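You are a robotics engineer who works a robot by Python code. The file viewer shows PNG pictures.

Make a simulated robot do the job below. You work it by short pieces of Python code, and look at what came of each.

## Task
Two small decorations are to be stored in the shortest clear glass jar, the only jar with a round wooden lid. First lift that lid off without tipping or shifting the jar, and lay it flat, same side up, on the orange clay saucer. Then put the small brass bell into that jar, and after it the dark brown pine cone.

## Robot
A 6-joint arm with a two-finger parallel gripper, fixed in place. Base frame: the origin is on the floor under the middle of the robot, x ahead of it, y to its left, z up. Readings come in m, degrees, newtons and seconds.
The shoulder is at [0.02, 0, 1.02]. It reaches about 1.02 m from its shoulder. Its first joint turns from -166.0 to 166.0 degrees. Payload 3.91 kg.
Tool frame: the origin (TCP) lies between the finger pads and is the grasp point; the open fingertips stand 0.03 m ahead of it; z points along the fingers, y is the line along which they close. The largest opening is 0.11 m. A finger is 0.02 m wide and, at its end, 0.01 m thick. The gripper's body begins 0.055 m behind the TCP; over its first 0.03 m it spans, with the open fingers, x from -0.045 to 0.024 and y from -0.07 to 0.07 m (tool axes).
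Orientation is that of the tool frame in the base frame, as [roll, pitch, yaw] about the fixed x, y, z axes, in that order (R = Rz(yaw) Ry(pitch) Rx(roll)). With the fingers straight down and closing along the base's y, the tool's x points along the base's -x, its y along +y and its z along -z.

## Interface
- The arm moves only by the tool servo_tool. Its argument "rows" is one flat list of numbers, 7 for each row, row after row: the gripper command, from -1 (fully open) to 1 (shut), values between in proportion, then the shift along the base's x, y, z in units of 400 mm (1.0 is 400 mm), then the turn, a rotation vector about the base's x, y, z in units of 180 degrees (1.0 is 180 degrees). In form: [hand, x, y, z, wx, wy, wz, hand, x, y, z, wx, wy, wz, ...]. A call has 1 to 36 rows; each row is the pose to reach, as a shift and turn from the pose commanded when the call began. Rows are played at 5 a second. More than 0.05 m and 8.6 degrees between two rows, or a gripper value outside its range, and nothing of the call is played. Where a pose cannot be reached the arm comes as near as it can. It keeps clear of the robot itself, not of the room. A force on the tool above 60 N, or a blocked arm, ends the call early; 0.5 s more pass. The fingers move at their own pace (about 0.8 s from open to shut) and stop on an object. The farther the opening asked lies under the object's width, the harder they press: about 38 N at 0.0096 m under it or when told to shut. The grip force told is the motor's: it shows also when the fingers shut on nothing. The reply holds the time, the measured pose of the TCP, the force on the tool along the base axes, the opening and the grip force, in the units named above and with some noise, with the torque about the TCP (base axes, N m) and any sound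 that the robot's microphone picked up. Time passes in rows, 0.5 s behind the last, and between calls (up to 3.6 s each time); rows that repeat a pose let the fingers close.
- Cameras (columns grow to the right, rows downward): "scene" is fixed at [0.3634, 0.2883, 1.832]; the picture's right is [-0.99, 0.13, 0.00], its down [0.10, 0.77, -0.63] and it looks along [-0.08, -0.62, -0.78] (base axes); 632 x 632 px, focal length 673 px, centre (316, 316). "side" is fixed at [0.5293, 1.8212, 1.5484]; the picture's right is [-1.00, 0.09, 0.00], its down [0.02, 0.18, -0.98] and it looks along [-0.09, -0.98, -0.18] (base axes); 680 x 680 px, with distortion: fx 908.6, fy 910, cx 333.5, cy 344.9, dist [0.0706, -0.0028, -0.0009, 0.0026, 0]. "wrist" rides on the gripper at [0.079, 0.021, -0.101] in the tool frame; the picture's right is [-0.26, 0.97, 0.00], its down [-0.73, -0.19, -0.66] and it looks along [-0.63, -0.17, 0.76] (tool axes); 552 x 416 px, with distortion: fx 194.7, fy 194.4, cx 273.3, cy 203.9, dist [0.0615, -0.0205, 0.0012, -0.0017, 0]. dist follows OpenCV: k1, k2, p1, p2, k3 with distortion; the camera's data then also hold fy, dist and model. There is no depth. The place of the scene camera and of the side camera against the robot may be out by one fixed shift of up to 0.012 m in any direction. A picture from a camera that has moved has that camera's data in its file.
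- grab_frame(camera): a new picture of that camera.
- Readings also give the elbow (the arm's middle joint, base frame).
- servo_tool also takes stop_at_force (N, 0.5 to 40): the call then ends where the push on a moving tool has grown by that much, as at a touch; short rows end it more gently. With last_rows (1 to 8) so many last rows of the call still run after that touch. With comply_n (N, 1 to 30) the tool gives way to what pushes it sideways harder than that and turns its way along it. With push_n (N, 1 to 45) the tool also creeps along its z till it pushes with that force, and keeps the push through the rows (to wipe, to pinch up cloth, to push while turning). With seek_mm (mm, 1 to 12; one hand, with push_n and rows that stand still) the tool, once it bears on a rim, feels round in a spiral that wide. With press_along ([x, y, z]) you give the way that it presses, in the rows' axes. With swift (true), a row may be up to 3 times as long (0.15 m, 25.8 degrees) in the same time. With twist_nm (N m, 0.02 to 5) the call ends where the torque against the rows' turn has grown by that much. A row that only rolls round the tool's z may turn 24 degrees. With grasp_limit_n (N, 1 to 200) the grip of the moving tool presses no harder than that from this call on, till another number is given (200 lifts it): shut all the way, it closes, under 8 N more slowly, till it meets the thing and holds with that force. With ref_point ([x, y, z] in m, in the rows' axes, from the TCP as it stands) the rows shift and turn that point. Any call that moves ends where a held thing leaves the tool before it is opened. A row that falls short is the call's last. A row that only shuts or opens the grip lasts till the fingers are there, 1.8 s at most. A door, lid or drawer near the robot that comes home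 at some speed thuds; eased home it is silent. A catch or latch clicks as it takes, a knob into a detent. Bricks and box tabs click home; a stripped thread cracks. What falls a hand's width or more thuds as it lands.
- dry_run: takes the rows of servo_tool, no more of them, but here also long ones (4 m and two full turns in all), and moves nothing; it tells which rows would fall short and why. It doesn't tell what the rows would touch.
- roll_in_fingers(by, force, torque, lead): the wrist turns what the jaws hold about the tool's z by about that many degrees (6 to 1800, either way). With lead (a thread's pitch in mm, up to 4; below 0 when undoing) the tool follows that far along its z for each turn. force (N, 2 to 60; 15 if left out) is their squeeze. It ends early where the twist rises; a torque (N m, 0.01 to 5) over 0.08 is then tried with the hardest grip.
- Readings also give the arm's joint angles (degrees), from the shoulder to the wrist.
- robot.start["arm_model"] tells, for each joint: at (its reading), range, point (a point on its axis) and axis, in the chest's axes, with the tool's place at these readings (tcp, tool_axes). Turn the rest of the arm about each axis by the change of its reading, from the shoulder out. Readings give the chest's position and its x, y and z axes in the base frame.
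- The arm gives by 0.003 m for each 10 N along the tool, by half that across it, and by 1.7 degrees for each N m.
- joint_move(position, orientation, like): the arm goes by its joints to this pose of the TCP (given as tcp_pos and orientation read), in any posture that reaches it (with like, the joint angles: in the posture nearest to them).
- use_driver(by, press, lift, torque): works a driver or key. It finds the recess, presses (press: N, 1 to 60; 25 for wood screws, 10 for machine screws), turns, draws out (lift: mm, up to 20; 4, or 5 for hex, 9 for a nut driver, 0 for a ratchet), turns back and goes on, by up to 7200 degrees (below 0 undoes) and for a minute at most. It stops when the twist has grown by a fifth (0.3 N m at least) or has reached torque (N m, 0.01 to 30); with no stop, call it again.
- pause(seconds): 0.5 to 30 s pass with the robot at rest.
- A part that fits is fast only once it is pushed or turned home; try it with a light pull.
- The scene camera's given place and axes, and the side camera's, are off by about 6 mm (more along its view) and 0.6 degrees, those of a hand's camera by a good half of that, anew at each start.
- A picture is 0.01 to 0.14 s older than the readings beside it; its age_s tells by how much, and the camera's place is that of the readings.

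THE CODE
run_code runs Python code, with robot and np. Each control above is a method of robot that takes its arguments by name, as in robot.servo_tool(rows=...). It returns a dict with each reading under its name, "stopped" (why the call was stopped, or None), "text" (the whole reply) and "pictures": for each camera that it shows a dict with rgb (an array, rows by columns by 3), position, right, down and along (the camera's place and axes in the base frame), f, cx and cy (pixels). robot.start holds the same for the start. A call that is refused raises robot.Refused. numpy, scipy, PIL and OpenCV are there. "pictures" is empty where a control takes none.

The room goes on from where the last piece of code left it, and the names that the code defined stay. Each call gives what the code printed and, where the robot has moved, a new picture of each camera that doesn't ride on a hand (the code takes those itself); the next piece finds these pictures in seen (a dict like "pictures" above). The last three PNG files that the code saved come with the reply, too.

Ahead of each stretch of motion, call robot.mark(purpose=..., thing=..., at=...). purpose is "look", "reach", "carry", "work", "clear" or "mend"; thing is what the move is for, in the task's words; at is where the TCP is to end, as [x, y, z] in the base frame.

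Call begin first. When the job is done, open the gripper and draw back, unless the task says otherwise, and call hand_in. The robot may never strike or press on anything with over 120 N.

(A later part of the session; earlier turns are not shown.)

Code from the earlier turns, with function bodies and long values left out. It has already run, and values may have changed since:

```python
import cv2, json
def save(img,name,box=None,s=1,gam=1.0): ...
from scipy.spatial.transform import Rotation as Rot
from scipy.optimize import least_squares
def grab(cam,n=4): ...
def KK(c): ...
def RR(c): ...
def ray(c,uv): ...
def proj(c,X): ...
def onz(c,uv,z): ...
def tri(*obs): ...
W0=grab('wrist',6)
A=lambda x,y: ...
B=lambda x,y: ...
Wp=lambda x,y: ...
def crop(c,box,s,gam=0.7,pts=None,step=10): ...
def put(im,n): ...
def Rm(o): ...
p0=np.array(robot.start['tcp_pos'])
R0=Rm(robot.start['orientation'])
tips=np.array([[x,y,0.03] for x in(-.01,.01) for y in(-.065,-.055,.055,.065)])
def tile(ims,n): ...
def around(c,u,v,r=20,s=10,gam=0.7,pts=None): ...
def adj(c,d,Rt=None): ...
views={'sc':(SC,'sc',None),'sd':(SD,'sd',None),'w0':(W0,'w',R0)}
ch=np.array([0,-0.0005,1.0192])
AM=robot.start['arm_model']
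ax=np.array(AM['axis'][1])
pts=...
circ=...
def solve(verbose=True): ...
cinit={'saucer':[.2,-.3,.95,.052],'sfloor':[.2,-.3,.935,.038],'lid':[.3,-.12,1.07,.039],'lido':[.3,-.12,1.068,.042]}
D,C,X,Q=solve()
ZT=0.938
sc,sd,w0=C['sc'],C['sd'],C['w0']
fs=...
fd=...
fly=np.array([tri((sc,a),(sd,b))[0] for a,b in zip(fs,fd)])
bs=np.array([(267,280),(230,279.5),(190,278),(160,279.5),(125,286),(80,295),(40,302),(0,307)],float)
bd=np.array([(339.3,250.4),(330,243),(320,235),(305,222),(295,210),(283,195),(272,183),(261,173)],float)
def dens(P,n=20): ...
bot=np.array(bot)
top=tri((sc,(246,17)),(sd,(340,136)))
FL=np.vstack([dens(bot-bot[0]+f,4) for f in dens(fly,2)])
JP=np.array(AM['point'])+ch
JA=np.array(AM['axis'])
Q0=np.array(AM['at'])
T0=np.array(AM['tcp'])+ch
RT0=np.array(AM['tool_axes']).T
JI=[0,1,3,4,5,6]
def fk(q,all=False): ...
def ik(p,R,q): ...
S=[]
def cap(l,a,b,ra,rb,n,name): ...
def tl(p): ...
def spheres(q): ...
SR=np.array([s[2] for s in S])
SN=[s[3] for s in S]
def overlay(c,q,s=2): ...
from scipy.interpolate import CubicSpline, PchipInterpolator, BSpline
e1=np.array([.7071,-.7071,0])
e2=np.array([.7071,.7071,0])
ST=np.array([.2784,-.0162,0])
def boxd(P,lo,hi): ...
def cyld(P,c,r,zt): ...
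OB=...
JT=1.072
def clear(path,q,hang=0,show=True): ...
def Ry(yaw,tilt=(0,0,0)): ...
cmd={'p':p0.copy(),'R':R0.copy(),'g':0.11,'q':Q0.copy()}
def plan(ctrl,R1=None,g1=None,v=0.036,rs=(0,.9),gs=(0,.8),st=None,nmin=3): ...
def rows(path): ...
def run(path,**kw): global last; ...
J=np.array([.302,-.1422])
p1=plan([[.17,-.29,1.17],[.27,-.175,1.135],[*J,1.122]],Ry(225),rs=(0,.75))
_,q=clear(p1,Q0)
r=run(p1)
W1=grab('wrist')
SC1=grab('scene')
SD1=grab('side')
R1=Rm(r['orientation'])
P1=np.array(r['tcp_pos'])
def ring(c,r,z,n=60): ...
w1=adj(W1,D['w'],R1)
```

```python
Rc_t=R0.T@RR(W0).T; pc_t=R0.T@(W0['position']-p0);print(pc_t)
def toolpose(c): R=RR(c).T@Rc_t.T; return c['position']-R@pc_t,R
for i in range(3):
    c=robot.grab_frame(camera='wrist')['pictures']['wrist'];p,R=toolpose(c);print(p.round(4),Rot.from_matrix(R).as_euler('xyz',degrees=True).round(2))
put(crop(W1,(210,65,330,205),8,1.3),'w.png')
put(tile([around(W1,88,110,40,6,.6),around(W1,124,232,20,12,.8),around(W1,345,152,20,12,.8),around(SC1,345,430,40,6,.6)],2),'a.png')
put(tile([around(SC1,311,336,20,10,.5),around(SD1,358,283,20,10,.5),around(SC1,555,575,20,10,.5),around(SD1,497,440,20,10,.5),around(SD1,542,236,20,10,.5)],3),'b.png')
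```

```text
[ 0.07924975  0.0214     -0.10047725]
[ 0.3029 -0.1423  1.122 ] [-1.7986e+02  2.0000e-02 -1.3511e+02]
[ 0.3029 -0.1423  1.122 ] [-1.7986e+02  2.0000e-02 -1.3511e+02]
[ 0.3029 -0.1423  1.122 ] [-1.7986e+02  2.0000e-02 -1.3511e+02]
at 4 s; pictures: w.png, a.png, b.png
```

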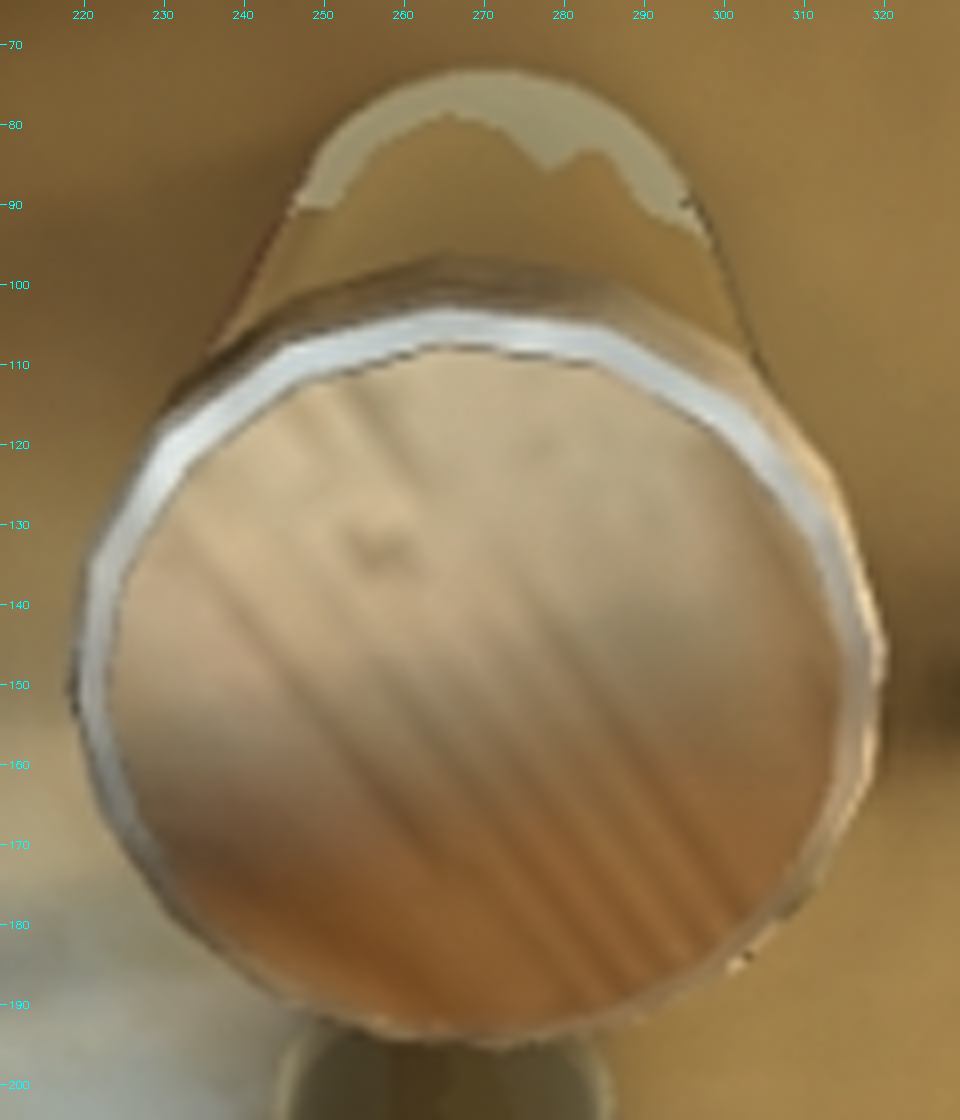

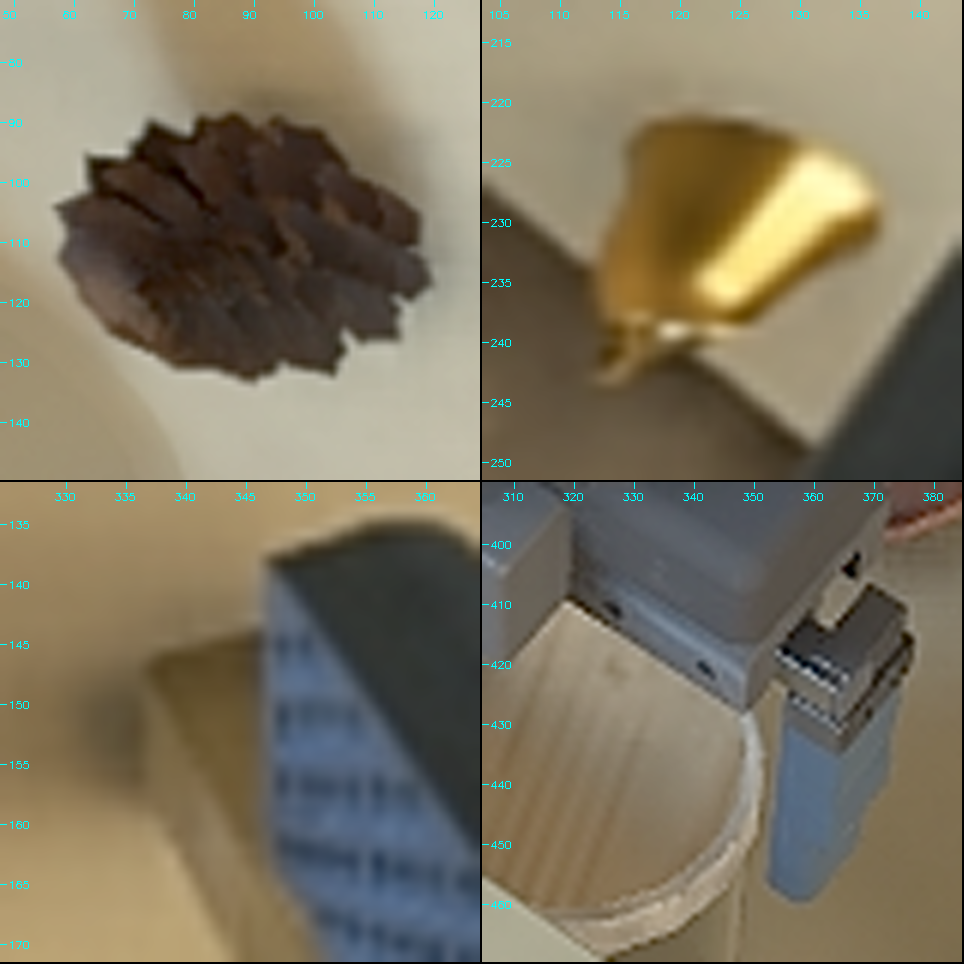

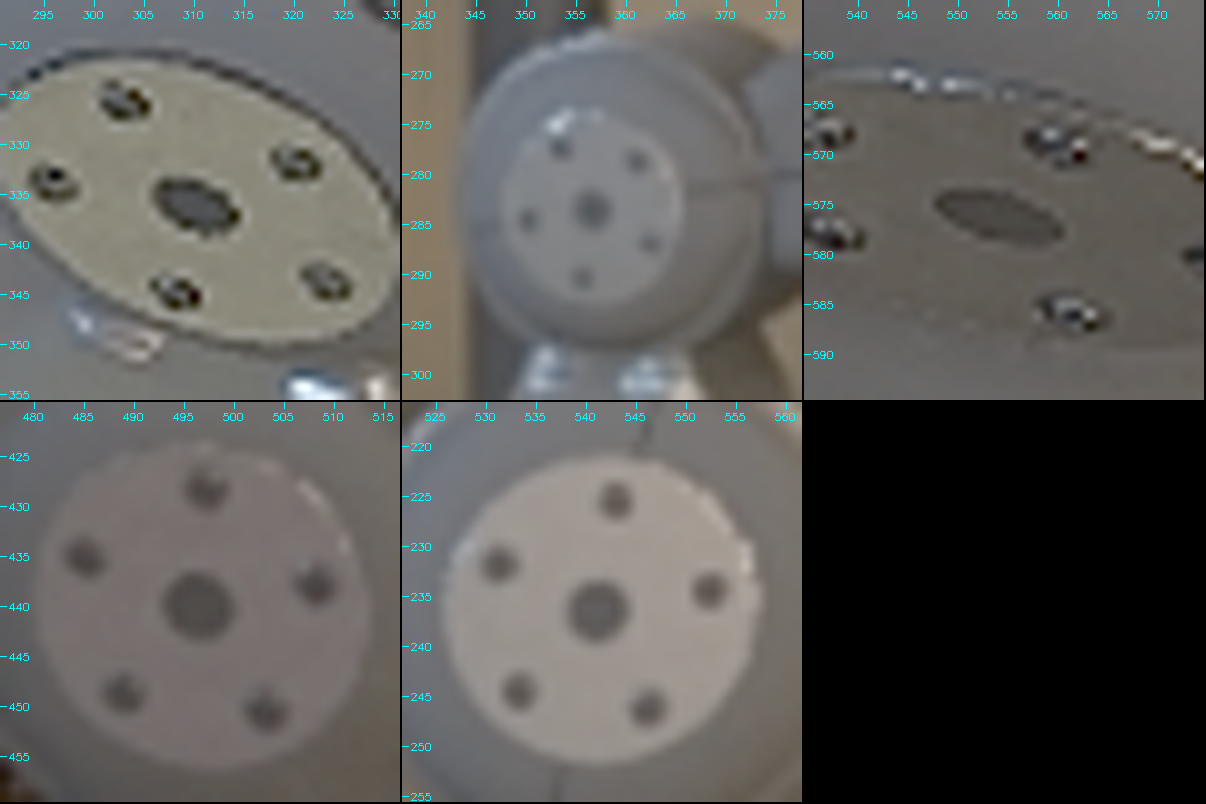

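```python
print(toolpose(W1)[0])
W1b=grab('wrist');SC1=grab('scene');SD1=grab('side');P1,R1=toolpose(W1b)
put(crop(W1b,(210,65,330,205),8,1.3),'w.png')
put(tile([around(W1b,88,110,40,6,.6),around(W1b,124,232,20,12,.8),around(W1b,345,152,20,12,.8),around(SC1,345,430,40,6,.6,proj(sc,P1+tips@R1.T))],2),'a.png')
put(tile([around(SC1,311,336,20,10,.5),around(SD1,358,283,20,10,.5),around(SC1,555,575,20,10,.5),around(SD1,497,440,20,10,.5),around(SD1,542,236,20,10,.5),around(SD1,380,385,20,10,.5,proj(sd,P1+tips@R1.T))],3),'b.png')
```

```text
[ 0.30293969 -0.14227619  1.12200409]
at 4 s; pictures: w.png, a.png, b.png
```

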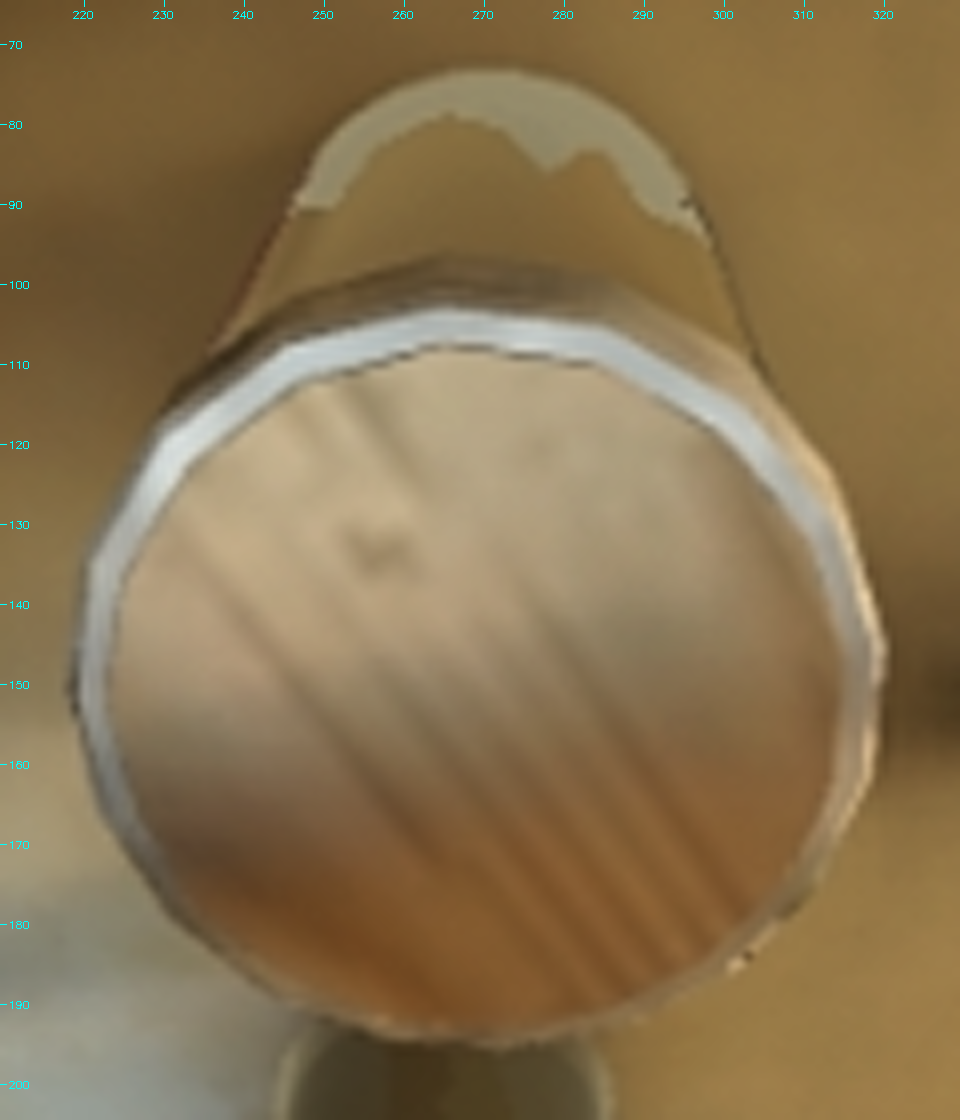

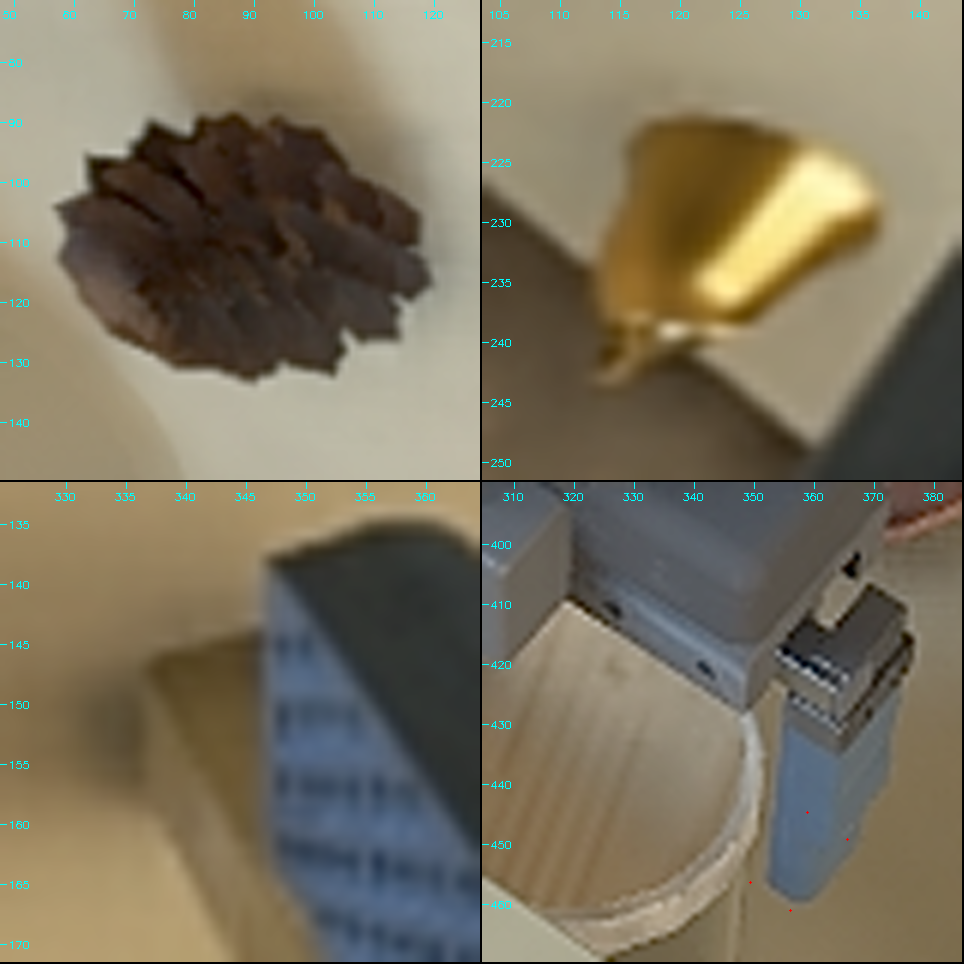

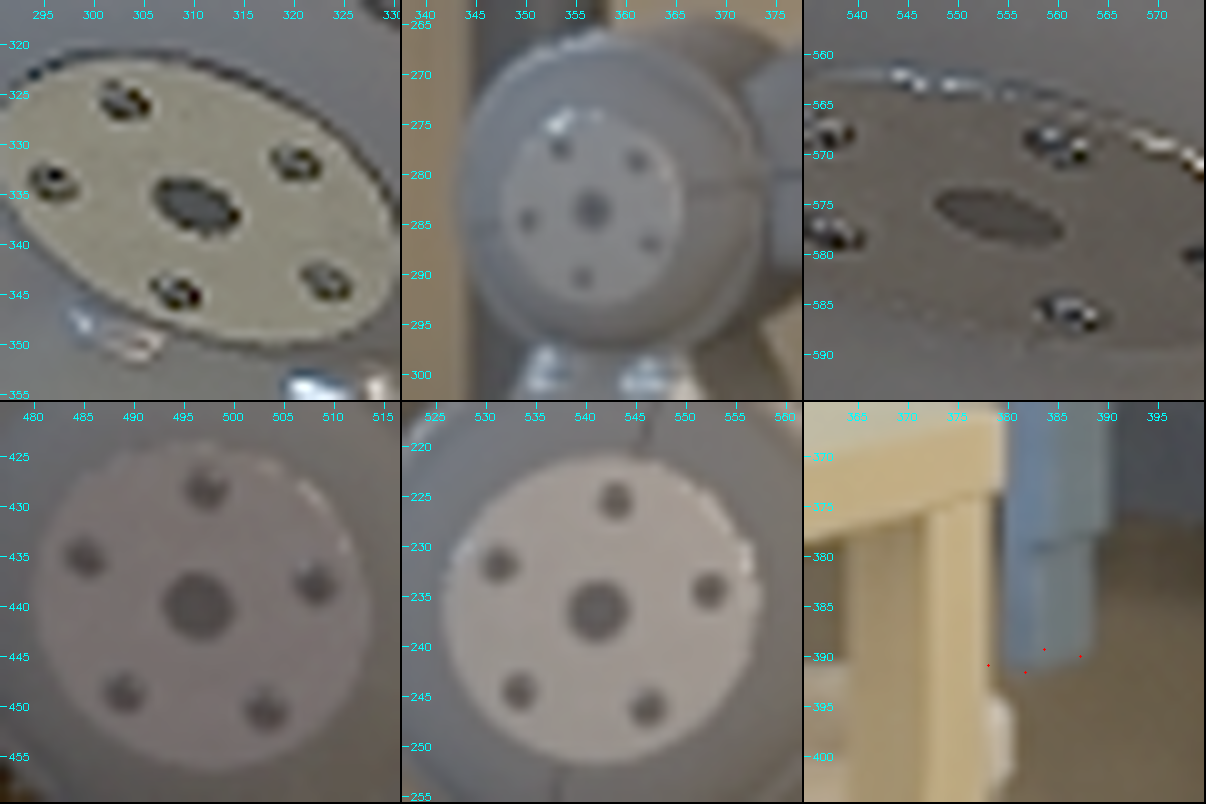

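```python
views['w1']=(W1b,'w',R1)
circ['lid']['w1']=[(223,150),(224.5,137),(232.5,123),(247,112),(265,107.6),(284.5,110),(299.5,119),(310,133),(314.5,149),(313.5,163),(307,175.5),(284,191.5),(270,193.3),(243,187),(232,177),(225,163.5)]
circ['lido']['w1']=[(219.3,150),(220.7,135.5),(229.5,119),(245,107.7),(265,103),(286,105.3),(302.5,115),(314,131),(318.3,148)]
circ['lidb']={'w1':[(245,102),(265,96.3),(286,99),(302,108.5),(313.5,123.5)],'sd':[(361,405.6),(343.2,401.5),(380.3,401.3)],'sc':[(325,468.3),(336,464.5),(345,457)]};cinit['lidb']=[.302,-.142,1.058,.042]
circ['jarb']={'w1':[(270,73),(256,77),(249,84),(285,76.5),(294,85.5)],'sd':[(343.5,453.5),(378.5,453.5)]};cinit['jarb']=[.302,-.142,.938,.039]
pts['belltop']['w1']=(114,243.3);pts['cone']['w1']=(88.5,110.5)
pts['knot']={'sc':(326.6,420.6),'w1':(256.6,133.3)}
pts['wr1']={'sc':(310.2,336.2),'sd':(356.6,283.6)};pts['sh1']={'sc':(554,576.2),'sd':(496.4,440)}
q1=ik(P1,R1,cmd['q']);F=fk(q1,True)
for hg in(.055,.0565,.058):
    tp=tips.copy();tp[:,1]+=np.sign(tp[:,1])*(hg-.055);TW=p0+tp@R0.T;TW1=P1+tp@R1.T
    known=[('sc',TW[1],(411.8,162.5),1.5),('sc',TW[5],(427,161.3),1.5),('sc',(TW[3]+TW[7])/2,(443.5,226),2),('sd',(TW[3]+TW[7])/2,(424.8,290.3),1),('sd',TW[1],(411.3,284.2),1),
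     ('w0',TW[5],(196.3,175),1.5),('w0',TW[1],(208,194.5),1.5),('w0',TW[6],(347,138),1.5),('w0',TW[2],(347.5,163),1.5),('sc',TW1[2],(352.3,456.5),1.5)]
    wr=F[4][0]@(JP[5]+ax*.0365)+F[4][1];sh=F[0][0]@(JP[1]+ax*.0605)+F[0][1]
    known+=[('sc',wr,pts['wr1']['sc'],1),('sd',wr,pts['wr1']['sd'],.7),('sc',sh,pts['sh1']['sc'],1),('sd',sh,pts['sh1']['sd'],.7)]
    print('=====',hg);D,C,X,Q=solve()
```

```text
===== 0.055
  res sc [ 0.4 -1.5  0.8 -0.2  0.2 -0.1]
  res w [-1.9  0.3  1.   0.1 -0.8  0.5]
  res lidw0 [ 0.1 -0.1  2.2 -0.3]
  res lidw1 [ 0.9  0.  -0.2 -0.4 -0.3 -0.8 -0.1  0.7  0.6 -0.4 -0.2 -0.4  0.1 -1.6
 -0.9  0.2]
  res lidow0 [-1.8]
sc [  3.  -10.4   5.3] [-0.08  0.09 -0.06]
sd [5.  2.  3.9] [ 0.14 -0.24  0.07]
w [-5.7  0.9  3. ] [ 0.02 -0.24  0.16]
st1 [ 0.28   -0.0176  1.1659]
st2 [ 0.4779 -0.2156  1.1659]
legA [ 0.299  -0.0029  0.938 ]
legB [ 0.2842 -0.0175  0.9379]
fl1 [ 0.3544 -0.1225  1.3967]
fl2 [ 0.2679 -0.241   1.4955]
fl3 [ 0.4014 -0.0857  1.5593]
fl4 [ 0.4039 -0.0849  1.5743]
fl5 [ 0.3468 -0.1313  1.4036]
bell [ 0.6583 -0.2883  0.938 ]
belltop [ 0.6598 -0.2892  0.9771]
pole [0.6109 0.1168 1.2028]
sh [0.0789 0.0191 1.0192]
wr [ 0.1726 -0.3306  1.5235]
cone [ 0.4095 -0.3313  0.9647]
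knot [ 0.2909 -0.161   1.073 ]
wr1 [ 0.3182 -0.1088  1.3265]
sh1 [0.0483 0.0544 1.0194]
saucer [ 0.2087 -0.308   0.9551  0.0518]
sfloor [ 0.2087 -0.3079  0.942   0.0374]
lid [ 0.304  -0.1431  1.0721  0.0378]
lido [ 0.304  -0.143   1.071   0.0409]
lidb [ 0.3032 -0.143   1.059   0.0414]
jarb [ 0.3044 -0.1422  0.9354  0.0398]
===== 0.0565
  res w [-1.7  0.4  0.7  0.3 -0.8  0.6]
  res lidsc [ 0.2  0.8 -0.1  0.4  1.5  0.9  0.4]
  res lidw0 [ 0.2 -0.1  2.1 -0.2]
  res lidw1 [ 0.8 -0.  -0.2 -0.5 -0.4 -0.9 -0.2  0.7  0.6 -0.4 -0.2 -0.4  0.1 -1.6
 -1.   0.2]
  res lidow0 [-1.9]
sc [ 2.8 -9.2  5.2] [-0.17  0.08 -0.07]
sd [5.  1.9 3.6] [ 0.12 -0.27  0.06]
w [-5.1  1.3  2. ] [ 0.09 -0.25  0.17]
st1 [ 0.2798 -0.0172  1.1664]
st2 [ 0.4777 -0.2155  1.1663]
legA [ 0.2989 -0.003   0.9384]
legB [ 0.284  -0.0175  0.9383]
fl1 [ 0.3541 -0.122   1.3971]
fl2 [ 0.2676 -0.2408  1.4958]
fl3 [ 0.4011 -0.085   1.5597]
fl4 [ 0.4036 -0.0843  1.5746]
fl5 [ 0.3466 -0.1309  1.404 ]
bell [ 0.6582 -0.2887  0.9384]
belltop [ 0.6597 -0.2895  0.978 ]
pole [0.6107 0.1171 1.2033]
sh [0.0787 0.0191 1.0193]
wr [ 0.172  -0.3308  1.5237]
cone [ 0.4092 -0.3317  0.9656]
knot [ 0.2907 -0.1611  1.0732]
wr1 [ 0.318  -0.1084  1.3268]
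sh1 [0.0482 0.0544 1.0196]
saucer [ 0.2084 -0.3082  0.9556  0.0518]
sfloor [ 0.2084 -0.3081  0.9425  0.0375]
lid [ 0.3038 -0.1432  1.0726  0.0379]
lido [ 0.3038 -0.1431  1.0714  0.041 ]
lidb [ 0.3029 -0.1431  1.0595  0.0415]
jarb [ 0.3042 -0.1424  0.9355  0.0399]
===== 0.058
  res w [-1.6  0.6  0.3  0.5 -0.8  0.6]
  res lidsc [0.3 1.  0.1 0.5 1.6 1.1 0.5]
  res lidw0 [ 0.3 -0.2  2.1 -0.1]
  res lidw1 [ 0.8 -0.  -0.2 -0.5 -0.4 -0.9 -0.3  0.6  0.5 -0.4 -0.2 -0.4  0.1 -1.7
 -1.   0.1]
  res lidow0 [-2.]
  res knw0 [-1.6  0. ]
sc [ 2.5 -8.   5. ] [-0.25  0.08 -0.08]
sd [4.9 1.6 3.2] [ 0.09 -0.29  0.05]
w [-4.7  1.8  1. ] [ 0.15 -0.25  0.18]
st1 [ 0.2796 -0.0169  1.1669]
st2 [ 0.4775 -0.2154  1.1668]
legA [ 0.2987 -0.0031  0.9388]
legB [ 0.2838 -0.0175  0.9387]
fl1 [ 0.3539 -0.1216  1.3974]
fl2 [ 0.2672 -0.2405  1.4962]
fl3 [ 0.4009 -0.0843  1.56  ]
fl4 [ 0.4033 -0.0836  1.5749]
fl5 [ 0.3463 -0.1304  1.4043]
bell [ 0.6581 -0.289   0.9389]
belltop [ 0.6595 -0.2897  0.9789]
pole [0.6104 0.1173 1.2037]
sh [0.0785 0.019  1.0194]
wr [ 0.1714 -0.3311  1.5239]
cone [ 0.409  -0.3321  0.9664]
knot [ 0.2904 -0.1612  1.0735]
wr1 [ 0.3177 -0.108   1.3272]
sh1 [0.0481 0.0545 1.0198]
saucer [ 0.2082 -0.3083  0.9561  0.0518]
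sfloor [ 0.2082 -0.3083  0.9431  0.0375]
lid [ 0.3035 -0.1431  1.073   0.038 ]
lido [ 0.3035 -0.1431  1.0718  0.0412]
lidb [ 0.3026 -0.1431  1.0599  0.0416]
jarb [ 0.304  -0.1424  0.9356  0.0401]
at 4 s; pictures: none, as the robot has not moved
```

```python
sc,sd=C['sc'],C['sd']
J=np.array([.3031,-.1430])
pa=plan([[*J,1.0935]],g1=.1,nmin=4)
pa+=[pa[-1]]*2
r=run(pa)
r=run([(cmd['p'],cmd['R'],0.07)]*3,grasp_limit_n=20)
W2=grab('wrist');P2,R2=toolpose(W2);print(P2)
put(crop(W2,(130,60,420,280),4,.9),'w.png')
put(tile([around(grab('scene'),320,440,50,6),around(grab('side'),365,410,50,6)],2),'a.png')
```

```text
time: 4.8
tcp_pos: [0.3021, -0.1425, 1.0923]
orientation: [-179.9, -0.2, -135.0]
wrist_force: [-0.2, 0.8, -0.9]
mean force: [0.18, -0.17, -0.24]
torque: [0.0, 0.02, 0.01]
finger_gap: 0.1
gripper_force: 0.0
joint angles: [26.7, -4.2, 0.0, 110.1, -0.2, 74.0, -71.6]
elbow: [-0.0313, 0.0263, 1.4355]
joints allow a turn about the tool's z of: [240.0, -100.0]
chest position: [0.0, -0.0005, 1.0192]
chest axes: [[1.0, 0.0, 0.0], [0.0, 1.0, 0.0], [0.0, 0.0, 1.0]]
time: 6.8
tcp_pos: [0.3021, -0.1425, 1.0923]
orientation: [-179.9, -0.2, -135.0]
wrist_force: [0.7, 0.0, -0.3]
mean force: [0.07, -0.13, -0.01]
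torque: [-0.04, -0.02, 0.03]
finger_gap: 0.081
gripper_force: 18.5
joint angles: [26.7, -4.2, 0.0, 110.1, -0.2, 74.0, -71.6]
elbow: [-0.0313, 0.0263, 1.4355]
joints allow a turn about the tool's z of: [240.0, -100.0]
chest position: [0.0, -0.0005, 1.0192]
chest axes: [[1.0, 0.0, 0.0], [0.0, 1.0, 0.0], [0.0, 0.0, 1.0]]
[ 0.30287467 -0.14159263  1.09429289]
at 7 s; pictures: scene, side, w.png, a.png
```

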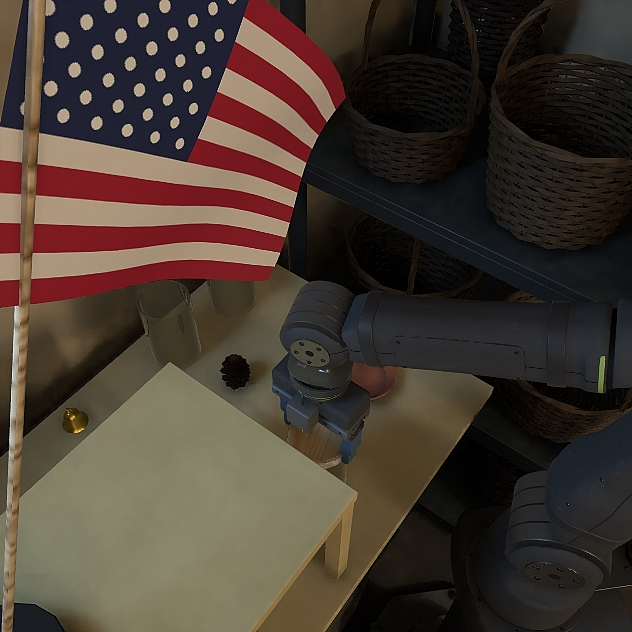

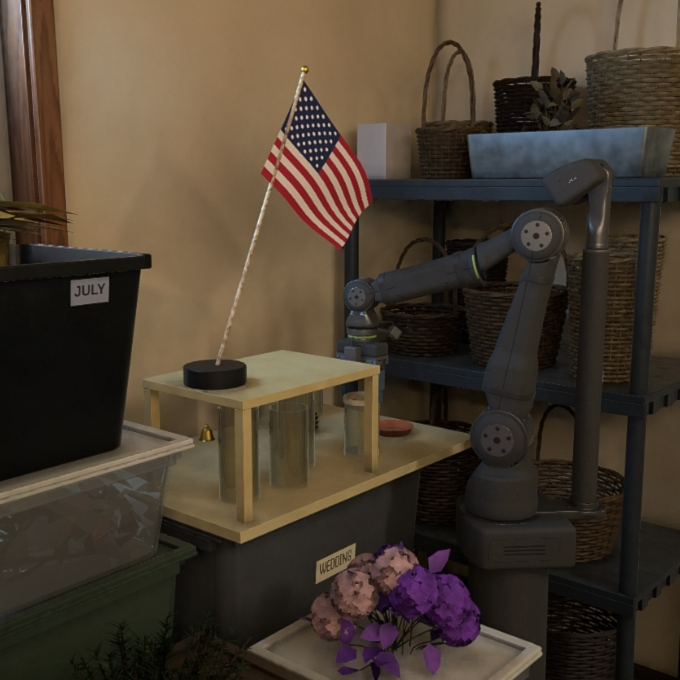

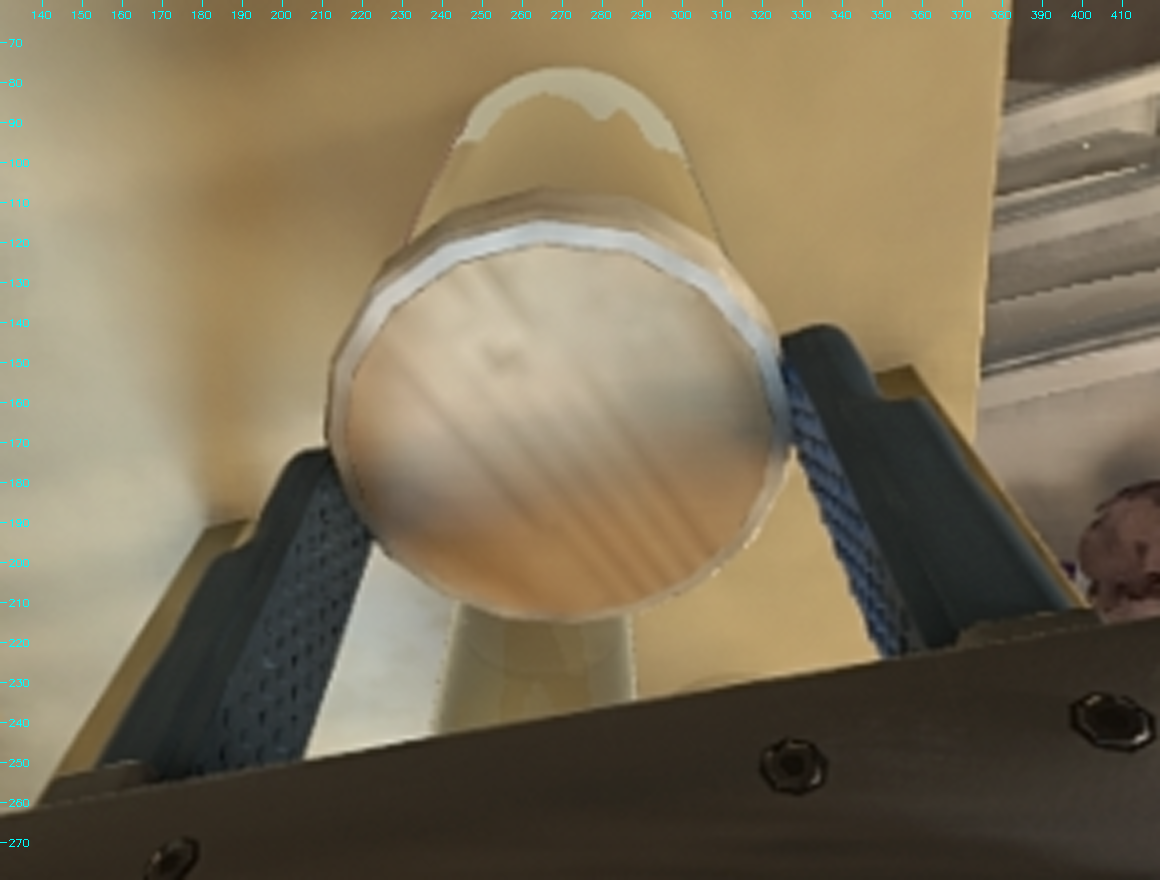

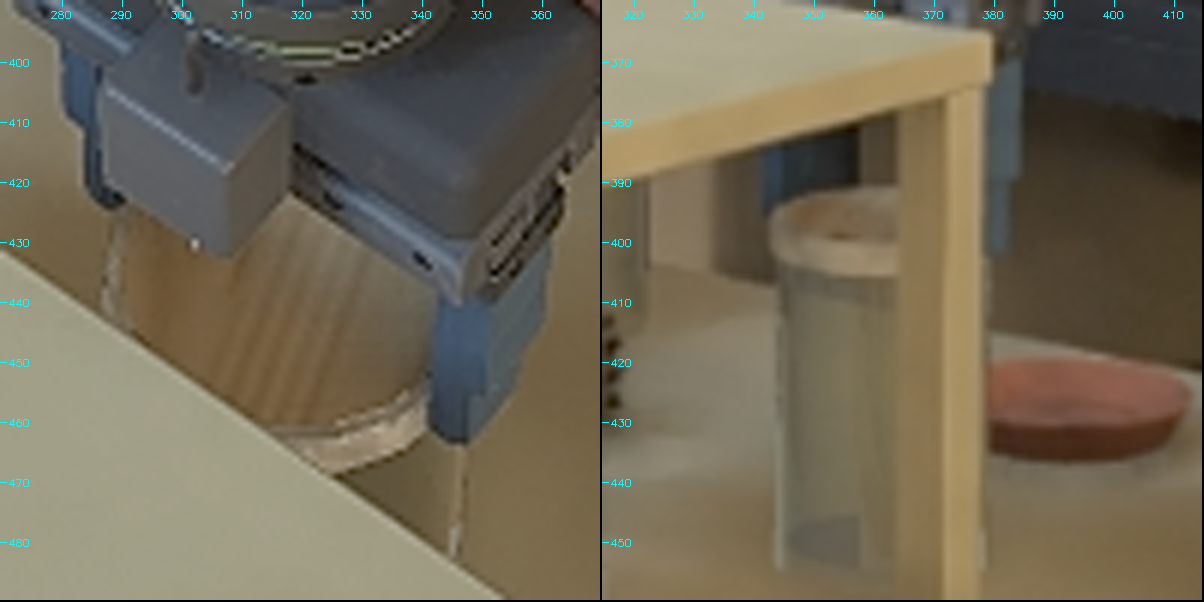

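```python
robot.mark(purpose='carry',thing='round wooden lid',at=[.208,-.308,.986])
r=run(plan([[*J,1.123]],nmin=6))
W3=grab('wrist');P3,R3=toolpose(W3);print(P3)
put(crop(W3,(130,50,420,280),4,.9),'w.png')
SD3=grab('side')
put(tile([around(grab('scene'),320,440,50,6),around(SD3,365,415,50,6)],2),'a.png')
```

```text
time: 8.4
tcp_pos: [0.3024, -0.144, 1.1226]
orientation: [-179.9, -0.2, -135.0]
wrist_force: [-0.2, -0.3, -0.7]
torque: [-0.02, -0.01, 0.02]
finger_gap: 0.081
gripper_force: 19.0
joint angles: [26.7, -5.5, 0.0, 106.7, -0.2, 78.7, -71.7]
elbow: [-0.0438, 0.0285, 1.4364]
joints allow a turn about the tool's z of: [240.0, -100.0]
chest position: [-0.0001, -0.0005, 1.0192]
chest axes: [[1.0, 0.0, 0.0001], [0.0, 1.0, 0.0], [-0.0001, 0.0, 1.0]]
[ 0.30353025 -0.14239897  1.12377983]
at 8 s; pictures: scene, side, w.png, a.png
```

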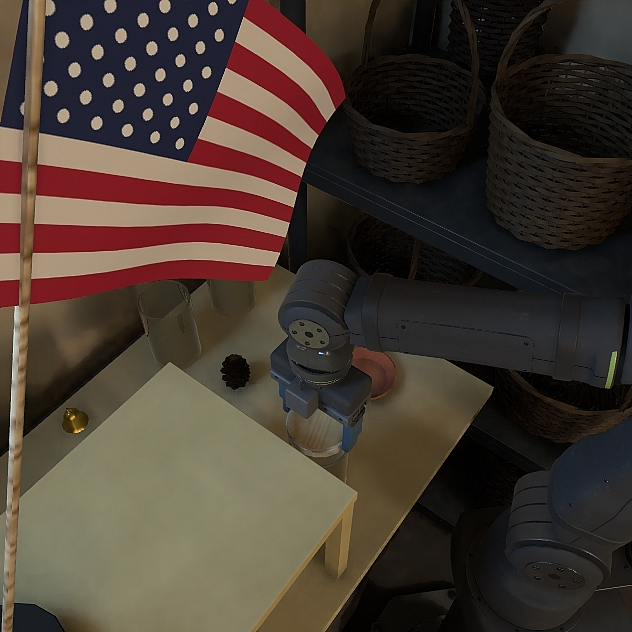

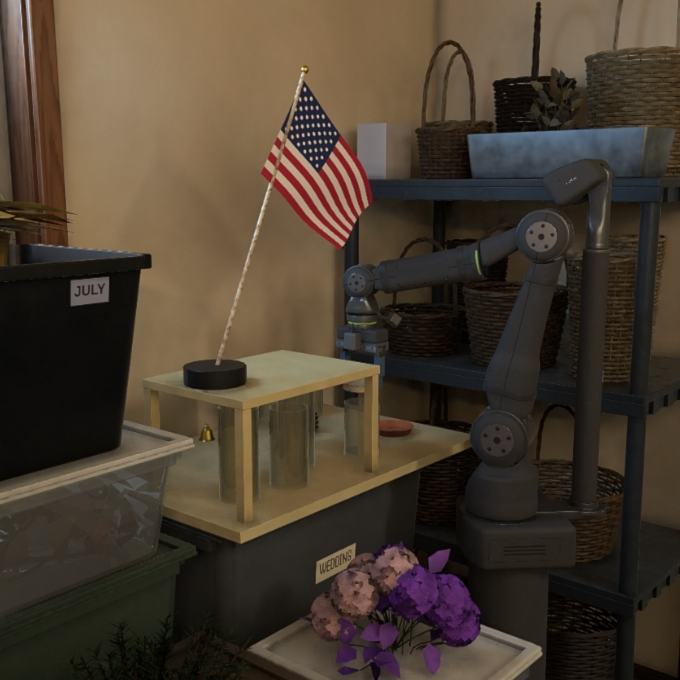

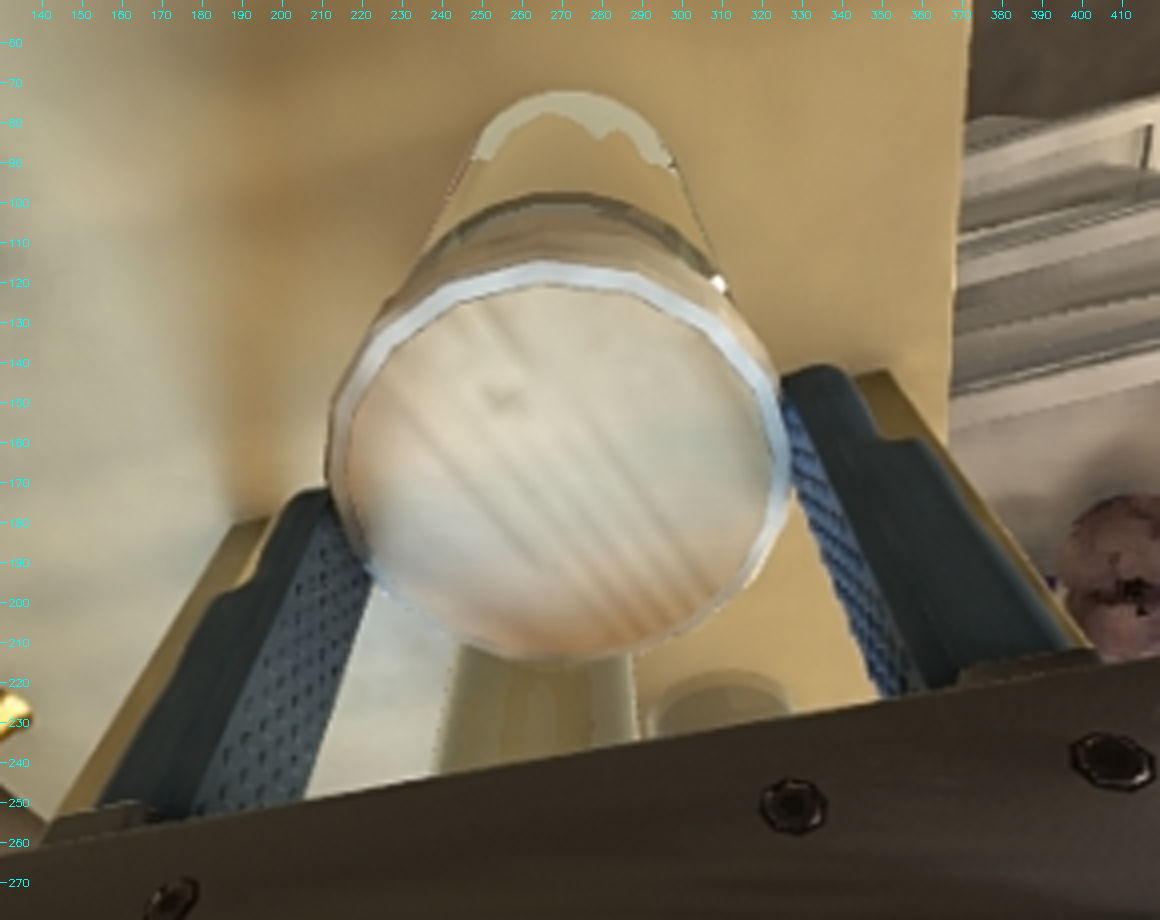

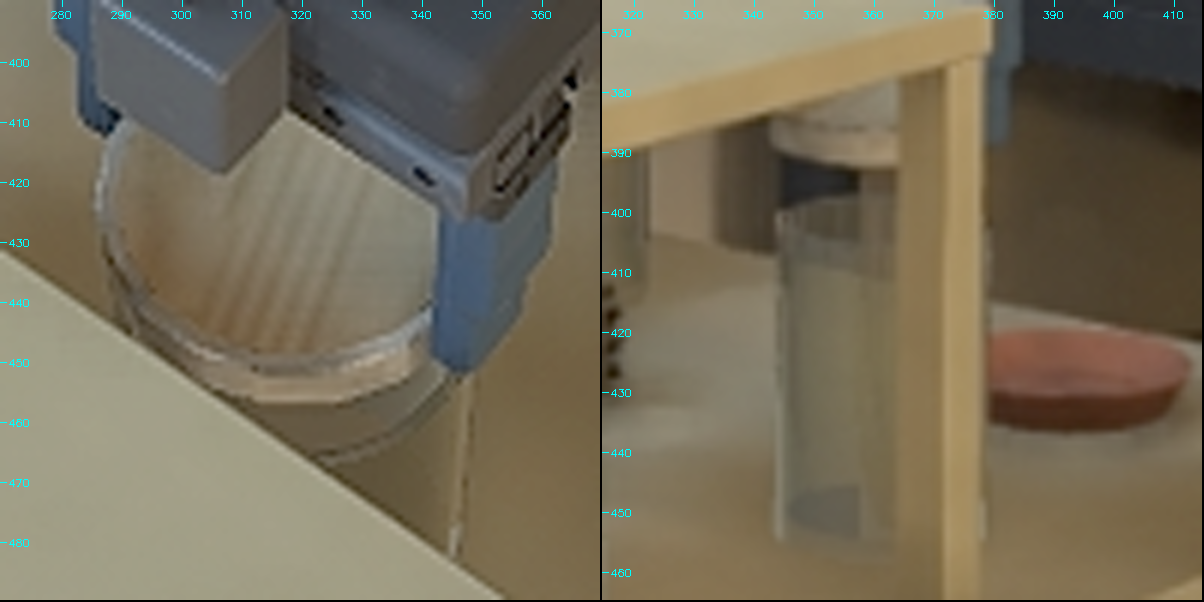

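```python
JT=1.06
print('shelf e2',[((onz(sc,p,1.06)-ST)@e2).round(3) for p in[(308,162),(630,312)]],'saucer',(np.array([.208,-.308,0])-ST)@e2)
SA=np.array([.2078,-.3082])
pb=plan([[.255,-.225,1.128],[*SA,1.10],[*SA,1.004]]);print(len(pb));clear(pb,cmd['q'])
print([ (round(np.linalg.norm(p[:2]-J),3),round(p[2]-.034,3)) for p,_,_ in pb])
r=run(pb)
W4=grab('wrist');P4,R4=toolpose(W4);print(P4);w4=adj(W4,D['w'],R4)
put(crop(W4,(150,60,400,260),5,.9,proj(w4,np.vstack([ring(Q['saucer'],.0518,Q['saucer'][2]),ring(Q['sfloor'],.0375,Q['sfloor'][2])]))),'w.png')
SD4=grab('side');SC4=grab('scene')
put(tile([around(SC4,364,365,50,6),around(SD4,393,415,50,6)],2),'a.png')
```

```text
shelf e2 [np.float64(-0.516), np.float64(-0.525)] saucer -0.25611162
12
{'flag': (0.039, 'wrist', 0), 'stand': (0.047, 'box', 0), 'jarA': (0.19, 'body', 11), 'jarB': (0.15, 'body', 11), 'jar': (0.03, 'finger', 0), 'cone': (0.131, 'body', 11)} q [  58.6    8.4    0.   112.3    0.    59.3 -103.6]
[(np.float64(0.005), np.float64(1.089)), (np.float64(0.018), np.float64(1.09)), (np.float64(0.04), np.float64(1.09)), (np.float64(0.068), np.float64(1.09)), (np.float64(0.101), np.float64(1.088)), (np.float64(0.135), np.float64(1.082)), (np.float64(0.166), np.float64(1.066)), (np.float64(0.182), np.float64(1.037)), (np.float64(0.188), np.float64(1.01)), (np.float64(0.19), np.float64(0.988)), (np.float64(0.191), np.float64(0.975)), (np.float64(0.191), np.float64(0.97))]
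time: 11.1
tcp_pos: [0.2085, -0.3082, 1.0031]
orientation: [-179.9, -0.2, -135.0]
wrist_force: [0.6, -0.2, -0.3]
torque: [-0.04, -0.01, 0.03]
finger_gap: 0.081
gripper_force: 18.9
joint angles: [58.6, 8.5, 0.0, 112.4, -0.1, 58.9, -103.6]
elbow: [0.0367, -0.0303, 1.4397]
joints allow a turn about the tool's z of: [270.0, -60.0]
chest position: [0.0, -0.0005, 1.0192]
chest axes: [[1.0, 0.0, 0.0], [0.0, 1.0, 0.0], [0.0, 0.0, 1.0]]
[ 0.20840838 -0.306053    1.00495447]
at 11 s; pictures: scene, side, w.png, a.png
```

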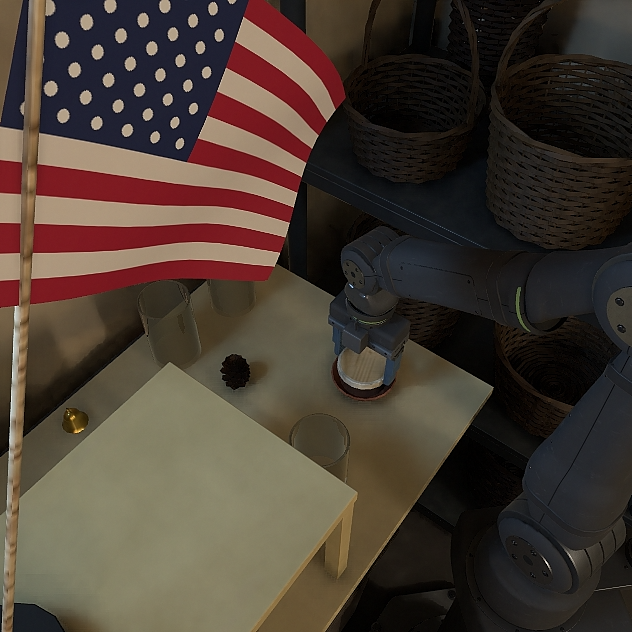

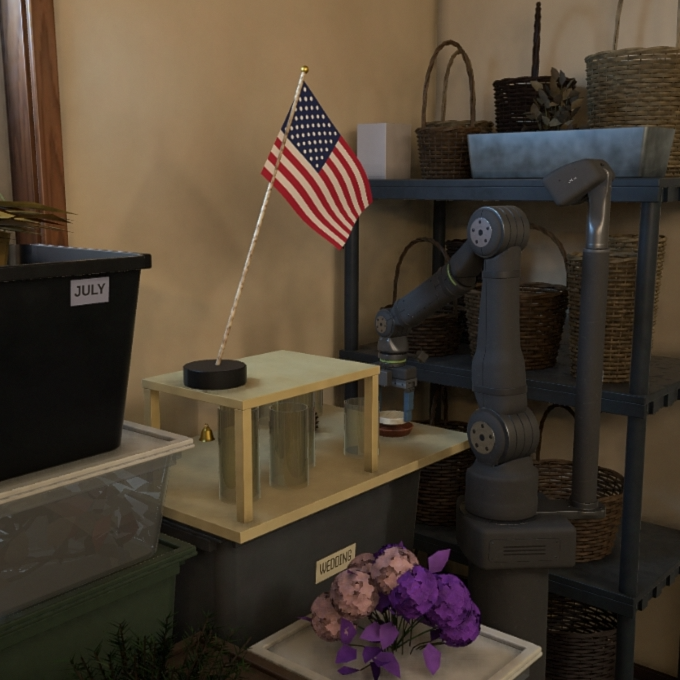

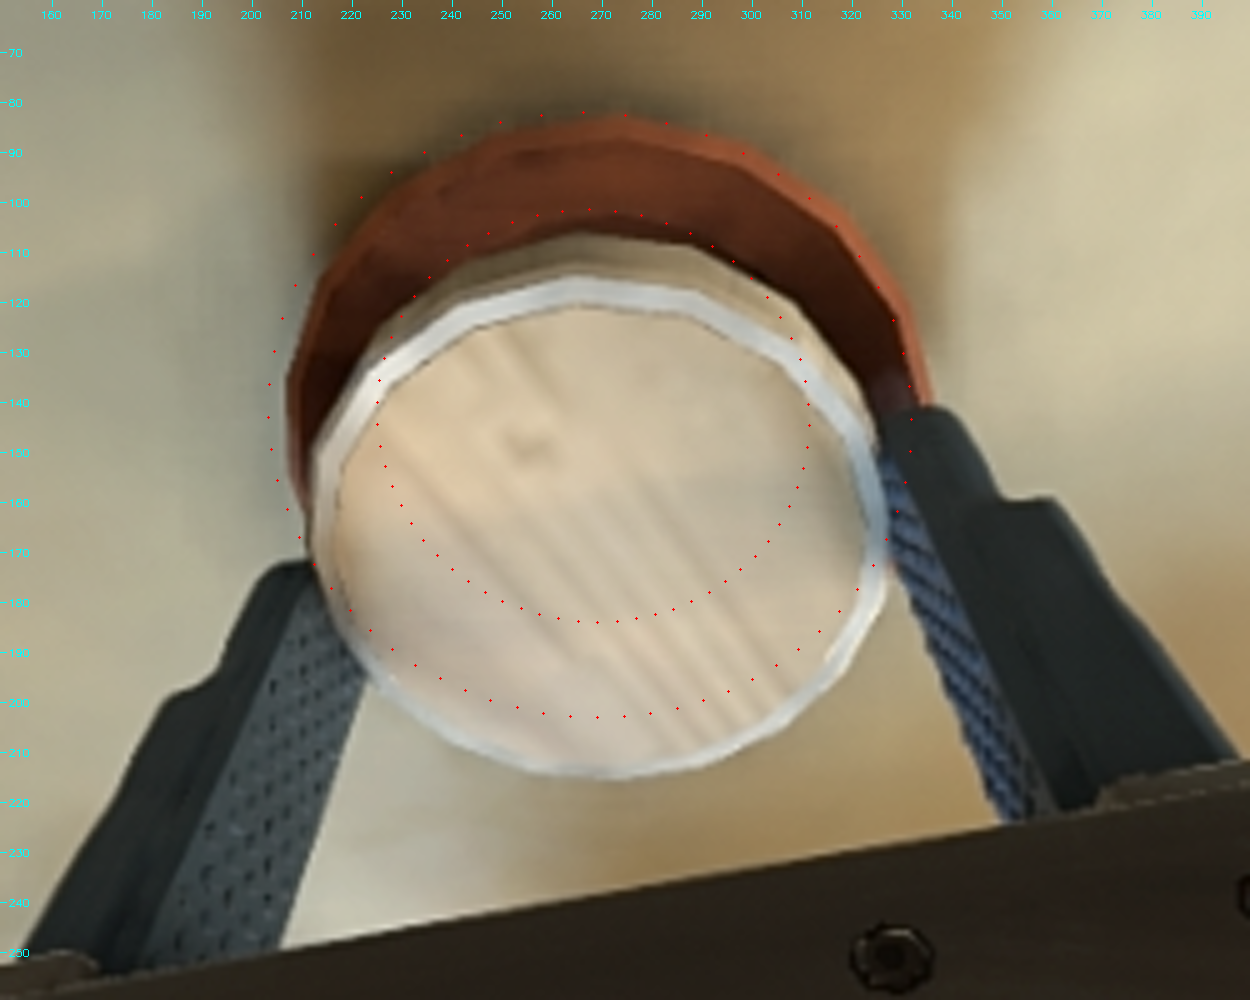

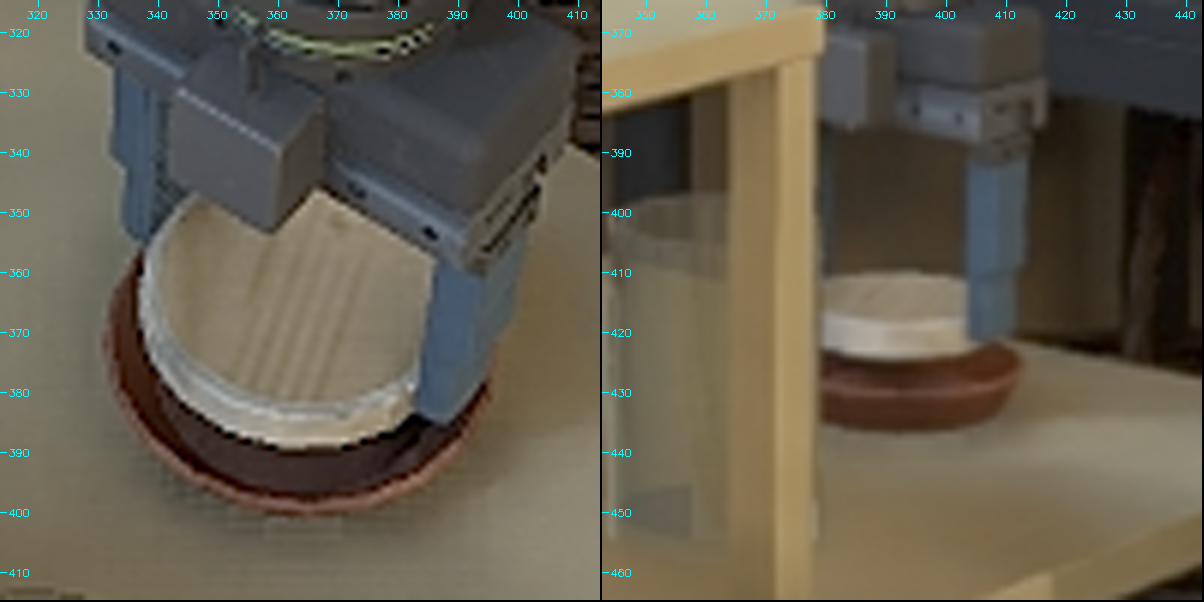

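```python
def fitc(c,uvs,z=None,r=None,x0=None):
    def f(x):
        zz=z if z is not None else x[2]; rr=r if r is not None else x[2]
        P=np.array([onz(c,uv,zz) for uv in uvs]);return np.linalg.norm(P[:,:2]-x[:2],axis=1)-rr
    s=least_squares(f,x0,x_scale=.01);return s.x.round(4),np.abs(s.fun).max().round(4)
su=[(206.7,137),(212.7,116),(228,97.5),(250,85.5),(275,82.7),(299,87.7),(318,101),(331,119),(336.3,139.5),(209.5,159)]
lu=[(216.6,165),(218,152),(227,137),(244,125.3),(265,120.5),(288,122),(307,132.5),(318.5,148),(323.3,163),(321,179),(313,193)]
print('saucer',fitc(w4,su,r=.052,x0=[.2,-.3,.955]),fitc(w4,su,z=.9556,x0=[.2,-.3,.05]))
print('lid',fitc(w4,lu,r=.0381,x0=[.2,-.3,.98]),fitc(w4,lu,z=P4[2]-.0215,x0=[.2,-.3,.04]))
print('scene lid',fitc(sc,[(339.3,364),(343,374),(351,380),(364,382.3),(376,380),(343,352)],z=P4[2]-.0215,x0=[.2,-.3,.04]))
print('scene saucer',fitc(sc,circ['saucer']['sc'],z=.9556,x0=[.2,-.3,.04]))
put(tile([around(SC4,320,445,40,10),around(SD4,360,425,40,10)],2),'a.png')
```

```text
saucer (array([ 0.2067, -0.3055,  0.957 ]), np.float64(0.0003)) (array([ 0.2073, -0.3052,  0.0525]), np.float64(0.0003))
lid (array([ 0.2075, -0.3062,  0.983 ]), np.float64(0.0005)) (array([ 0.2072, -0.3064,  0.0379]), np.float64(0.0005))
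scene lid (array([ 0.2118, -0.307 ,  0.0364]), np.float64(0.0008))
scene saucer (array([ 0.2082, -0.3088,  0.0523]), np.float64(0.0004))
at 11 s; pictures: a.png
```

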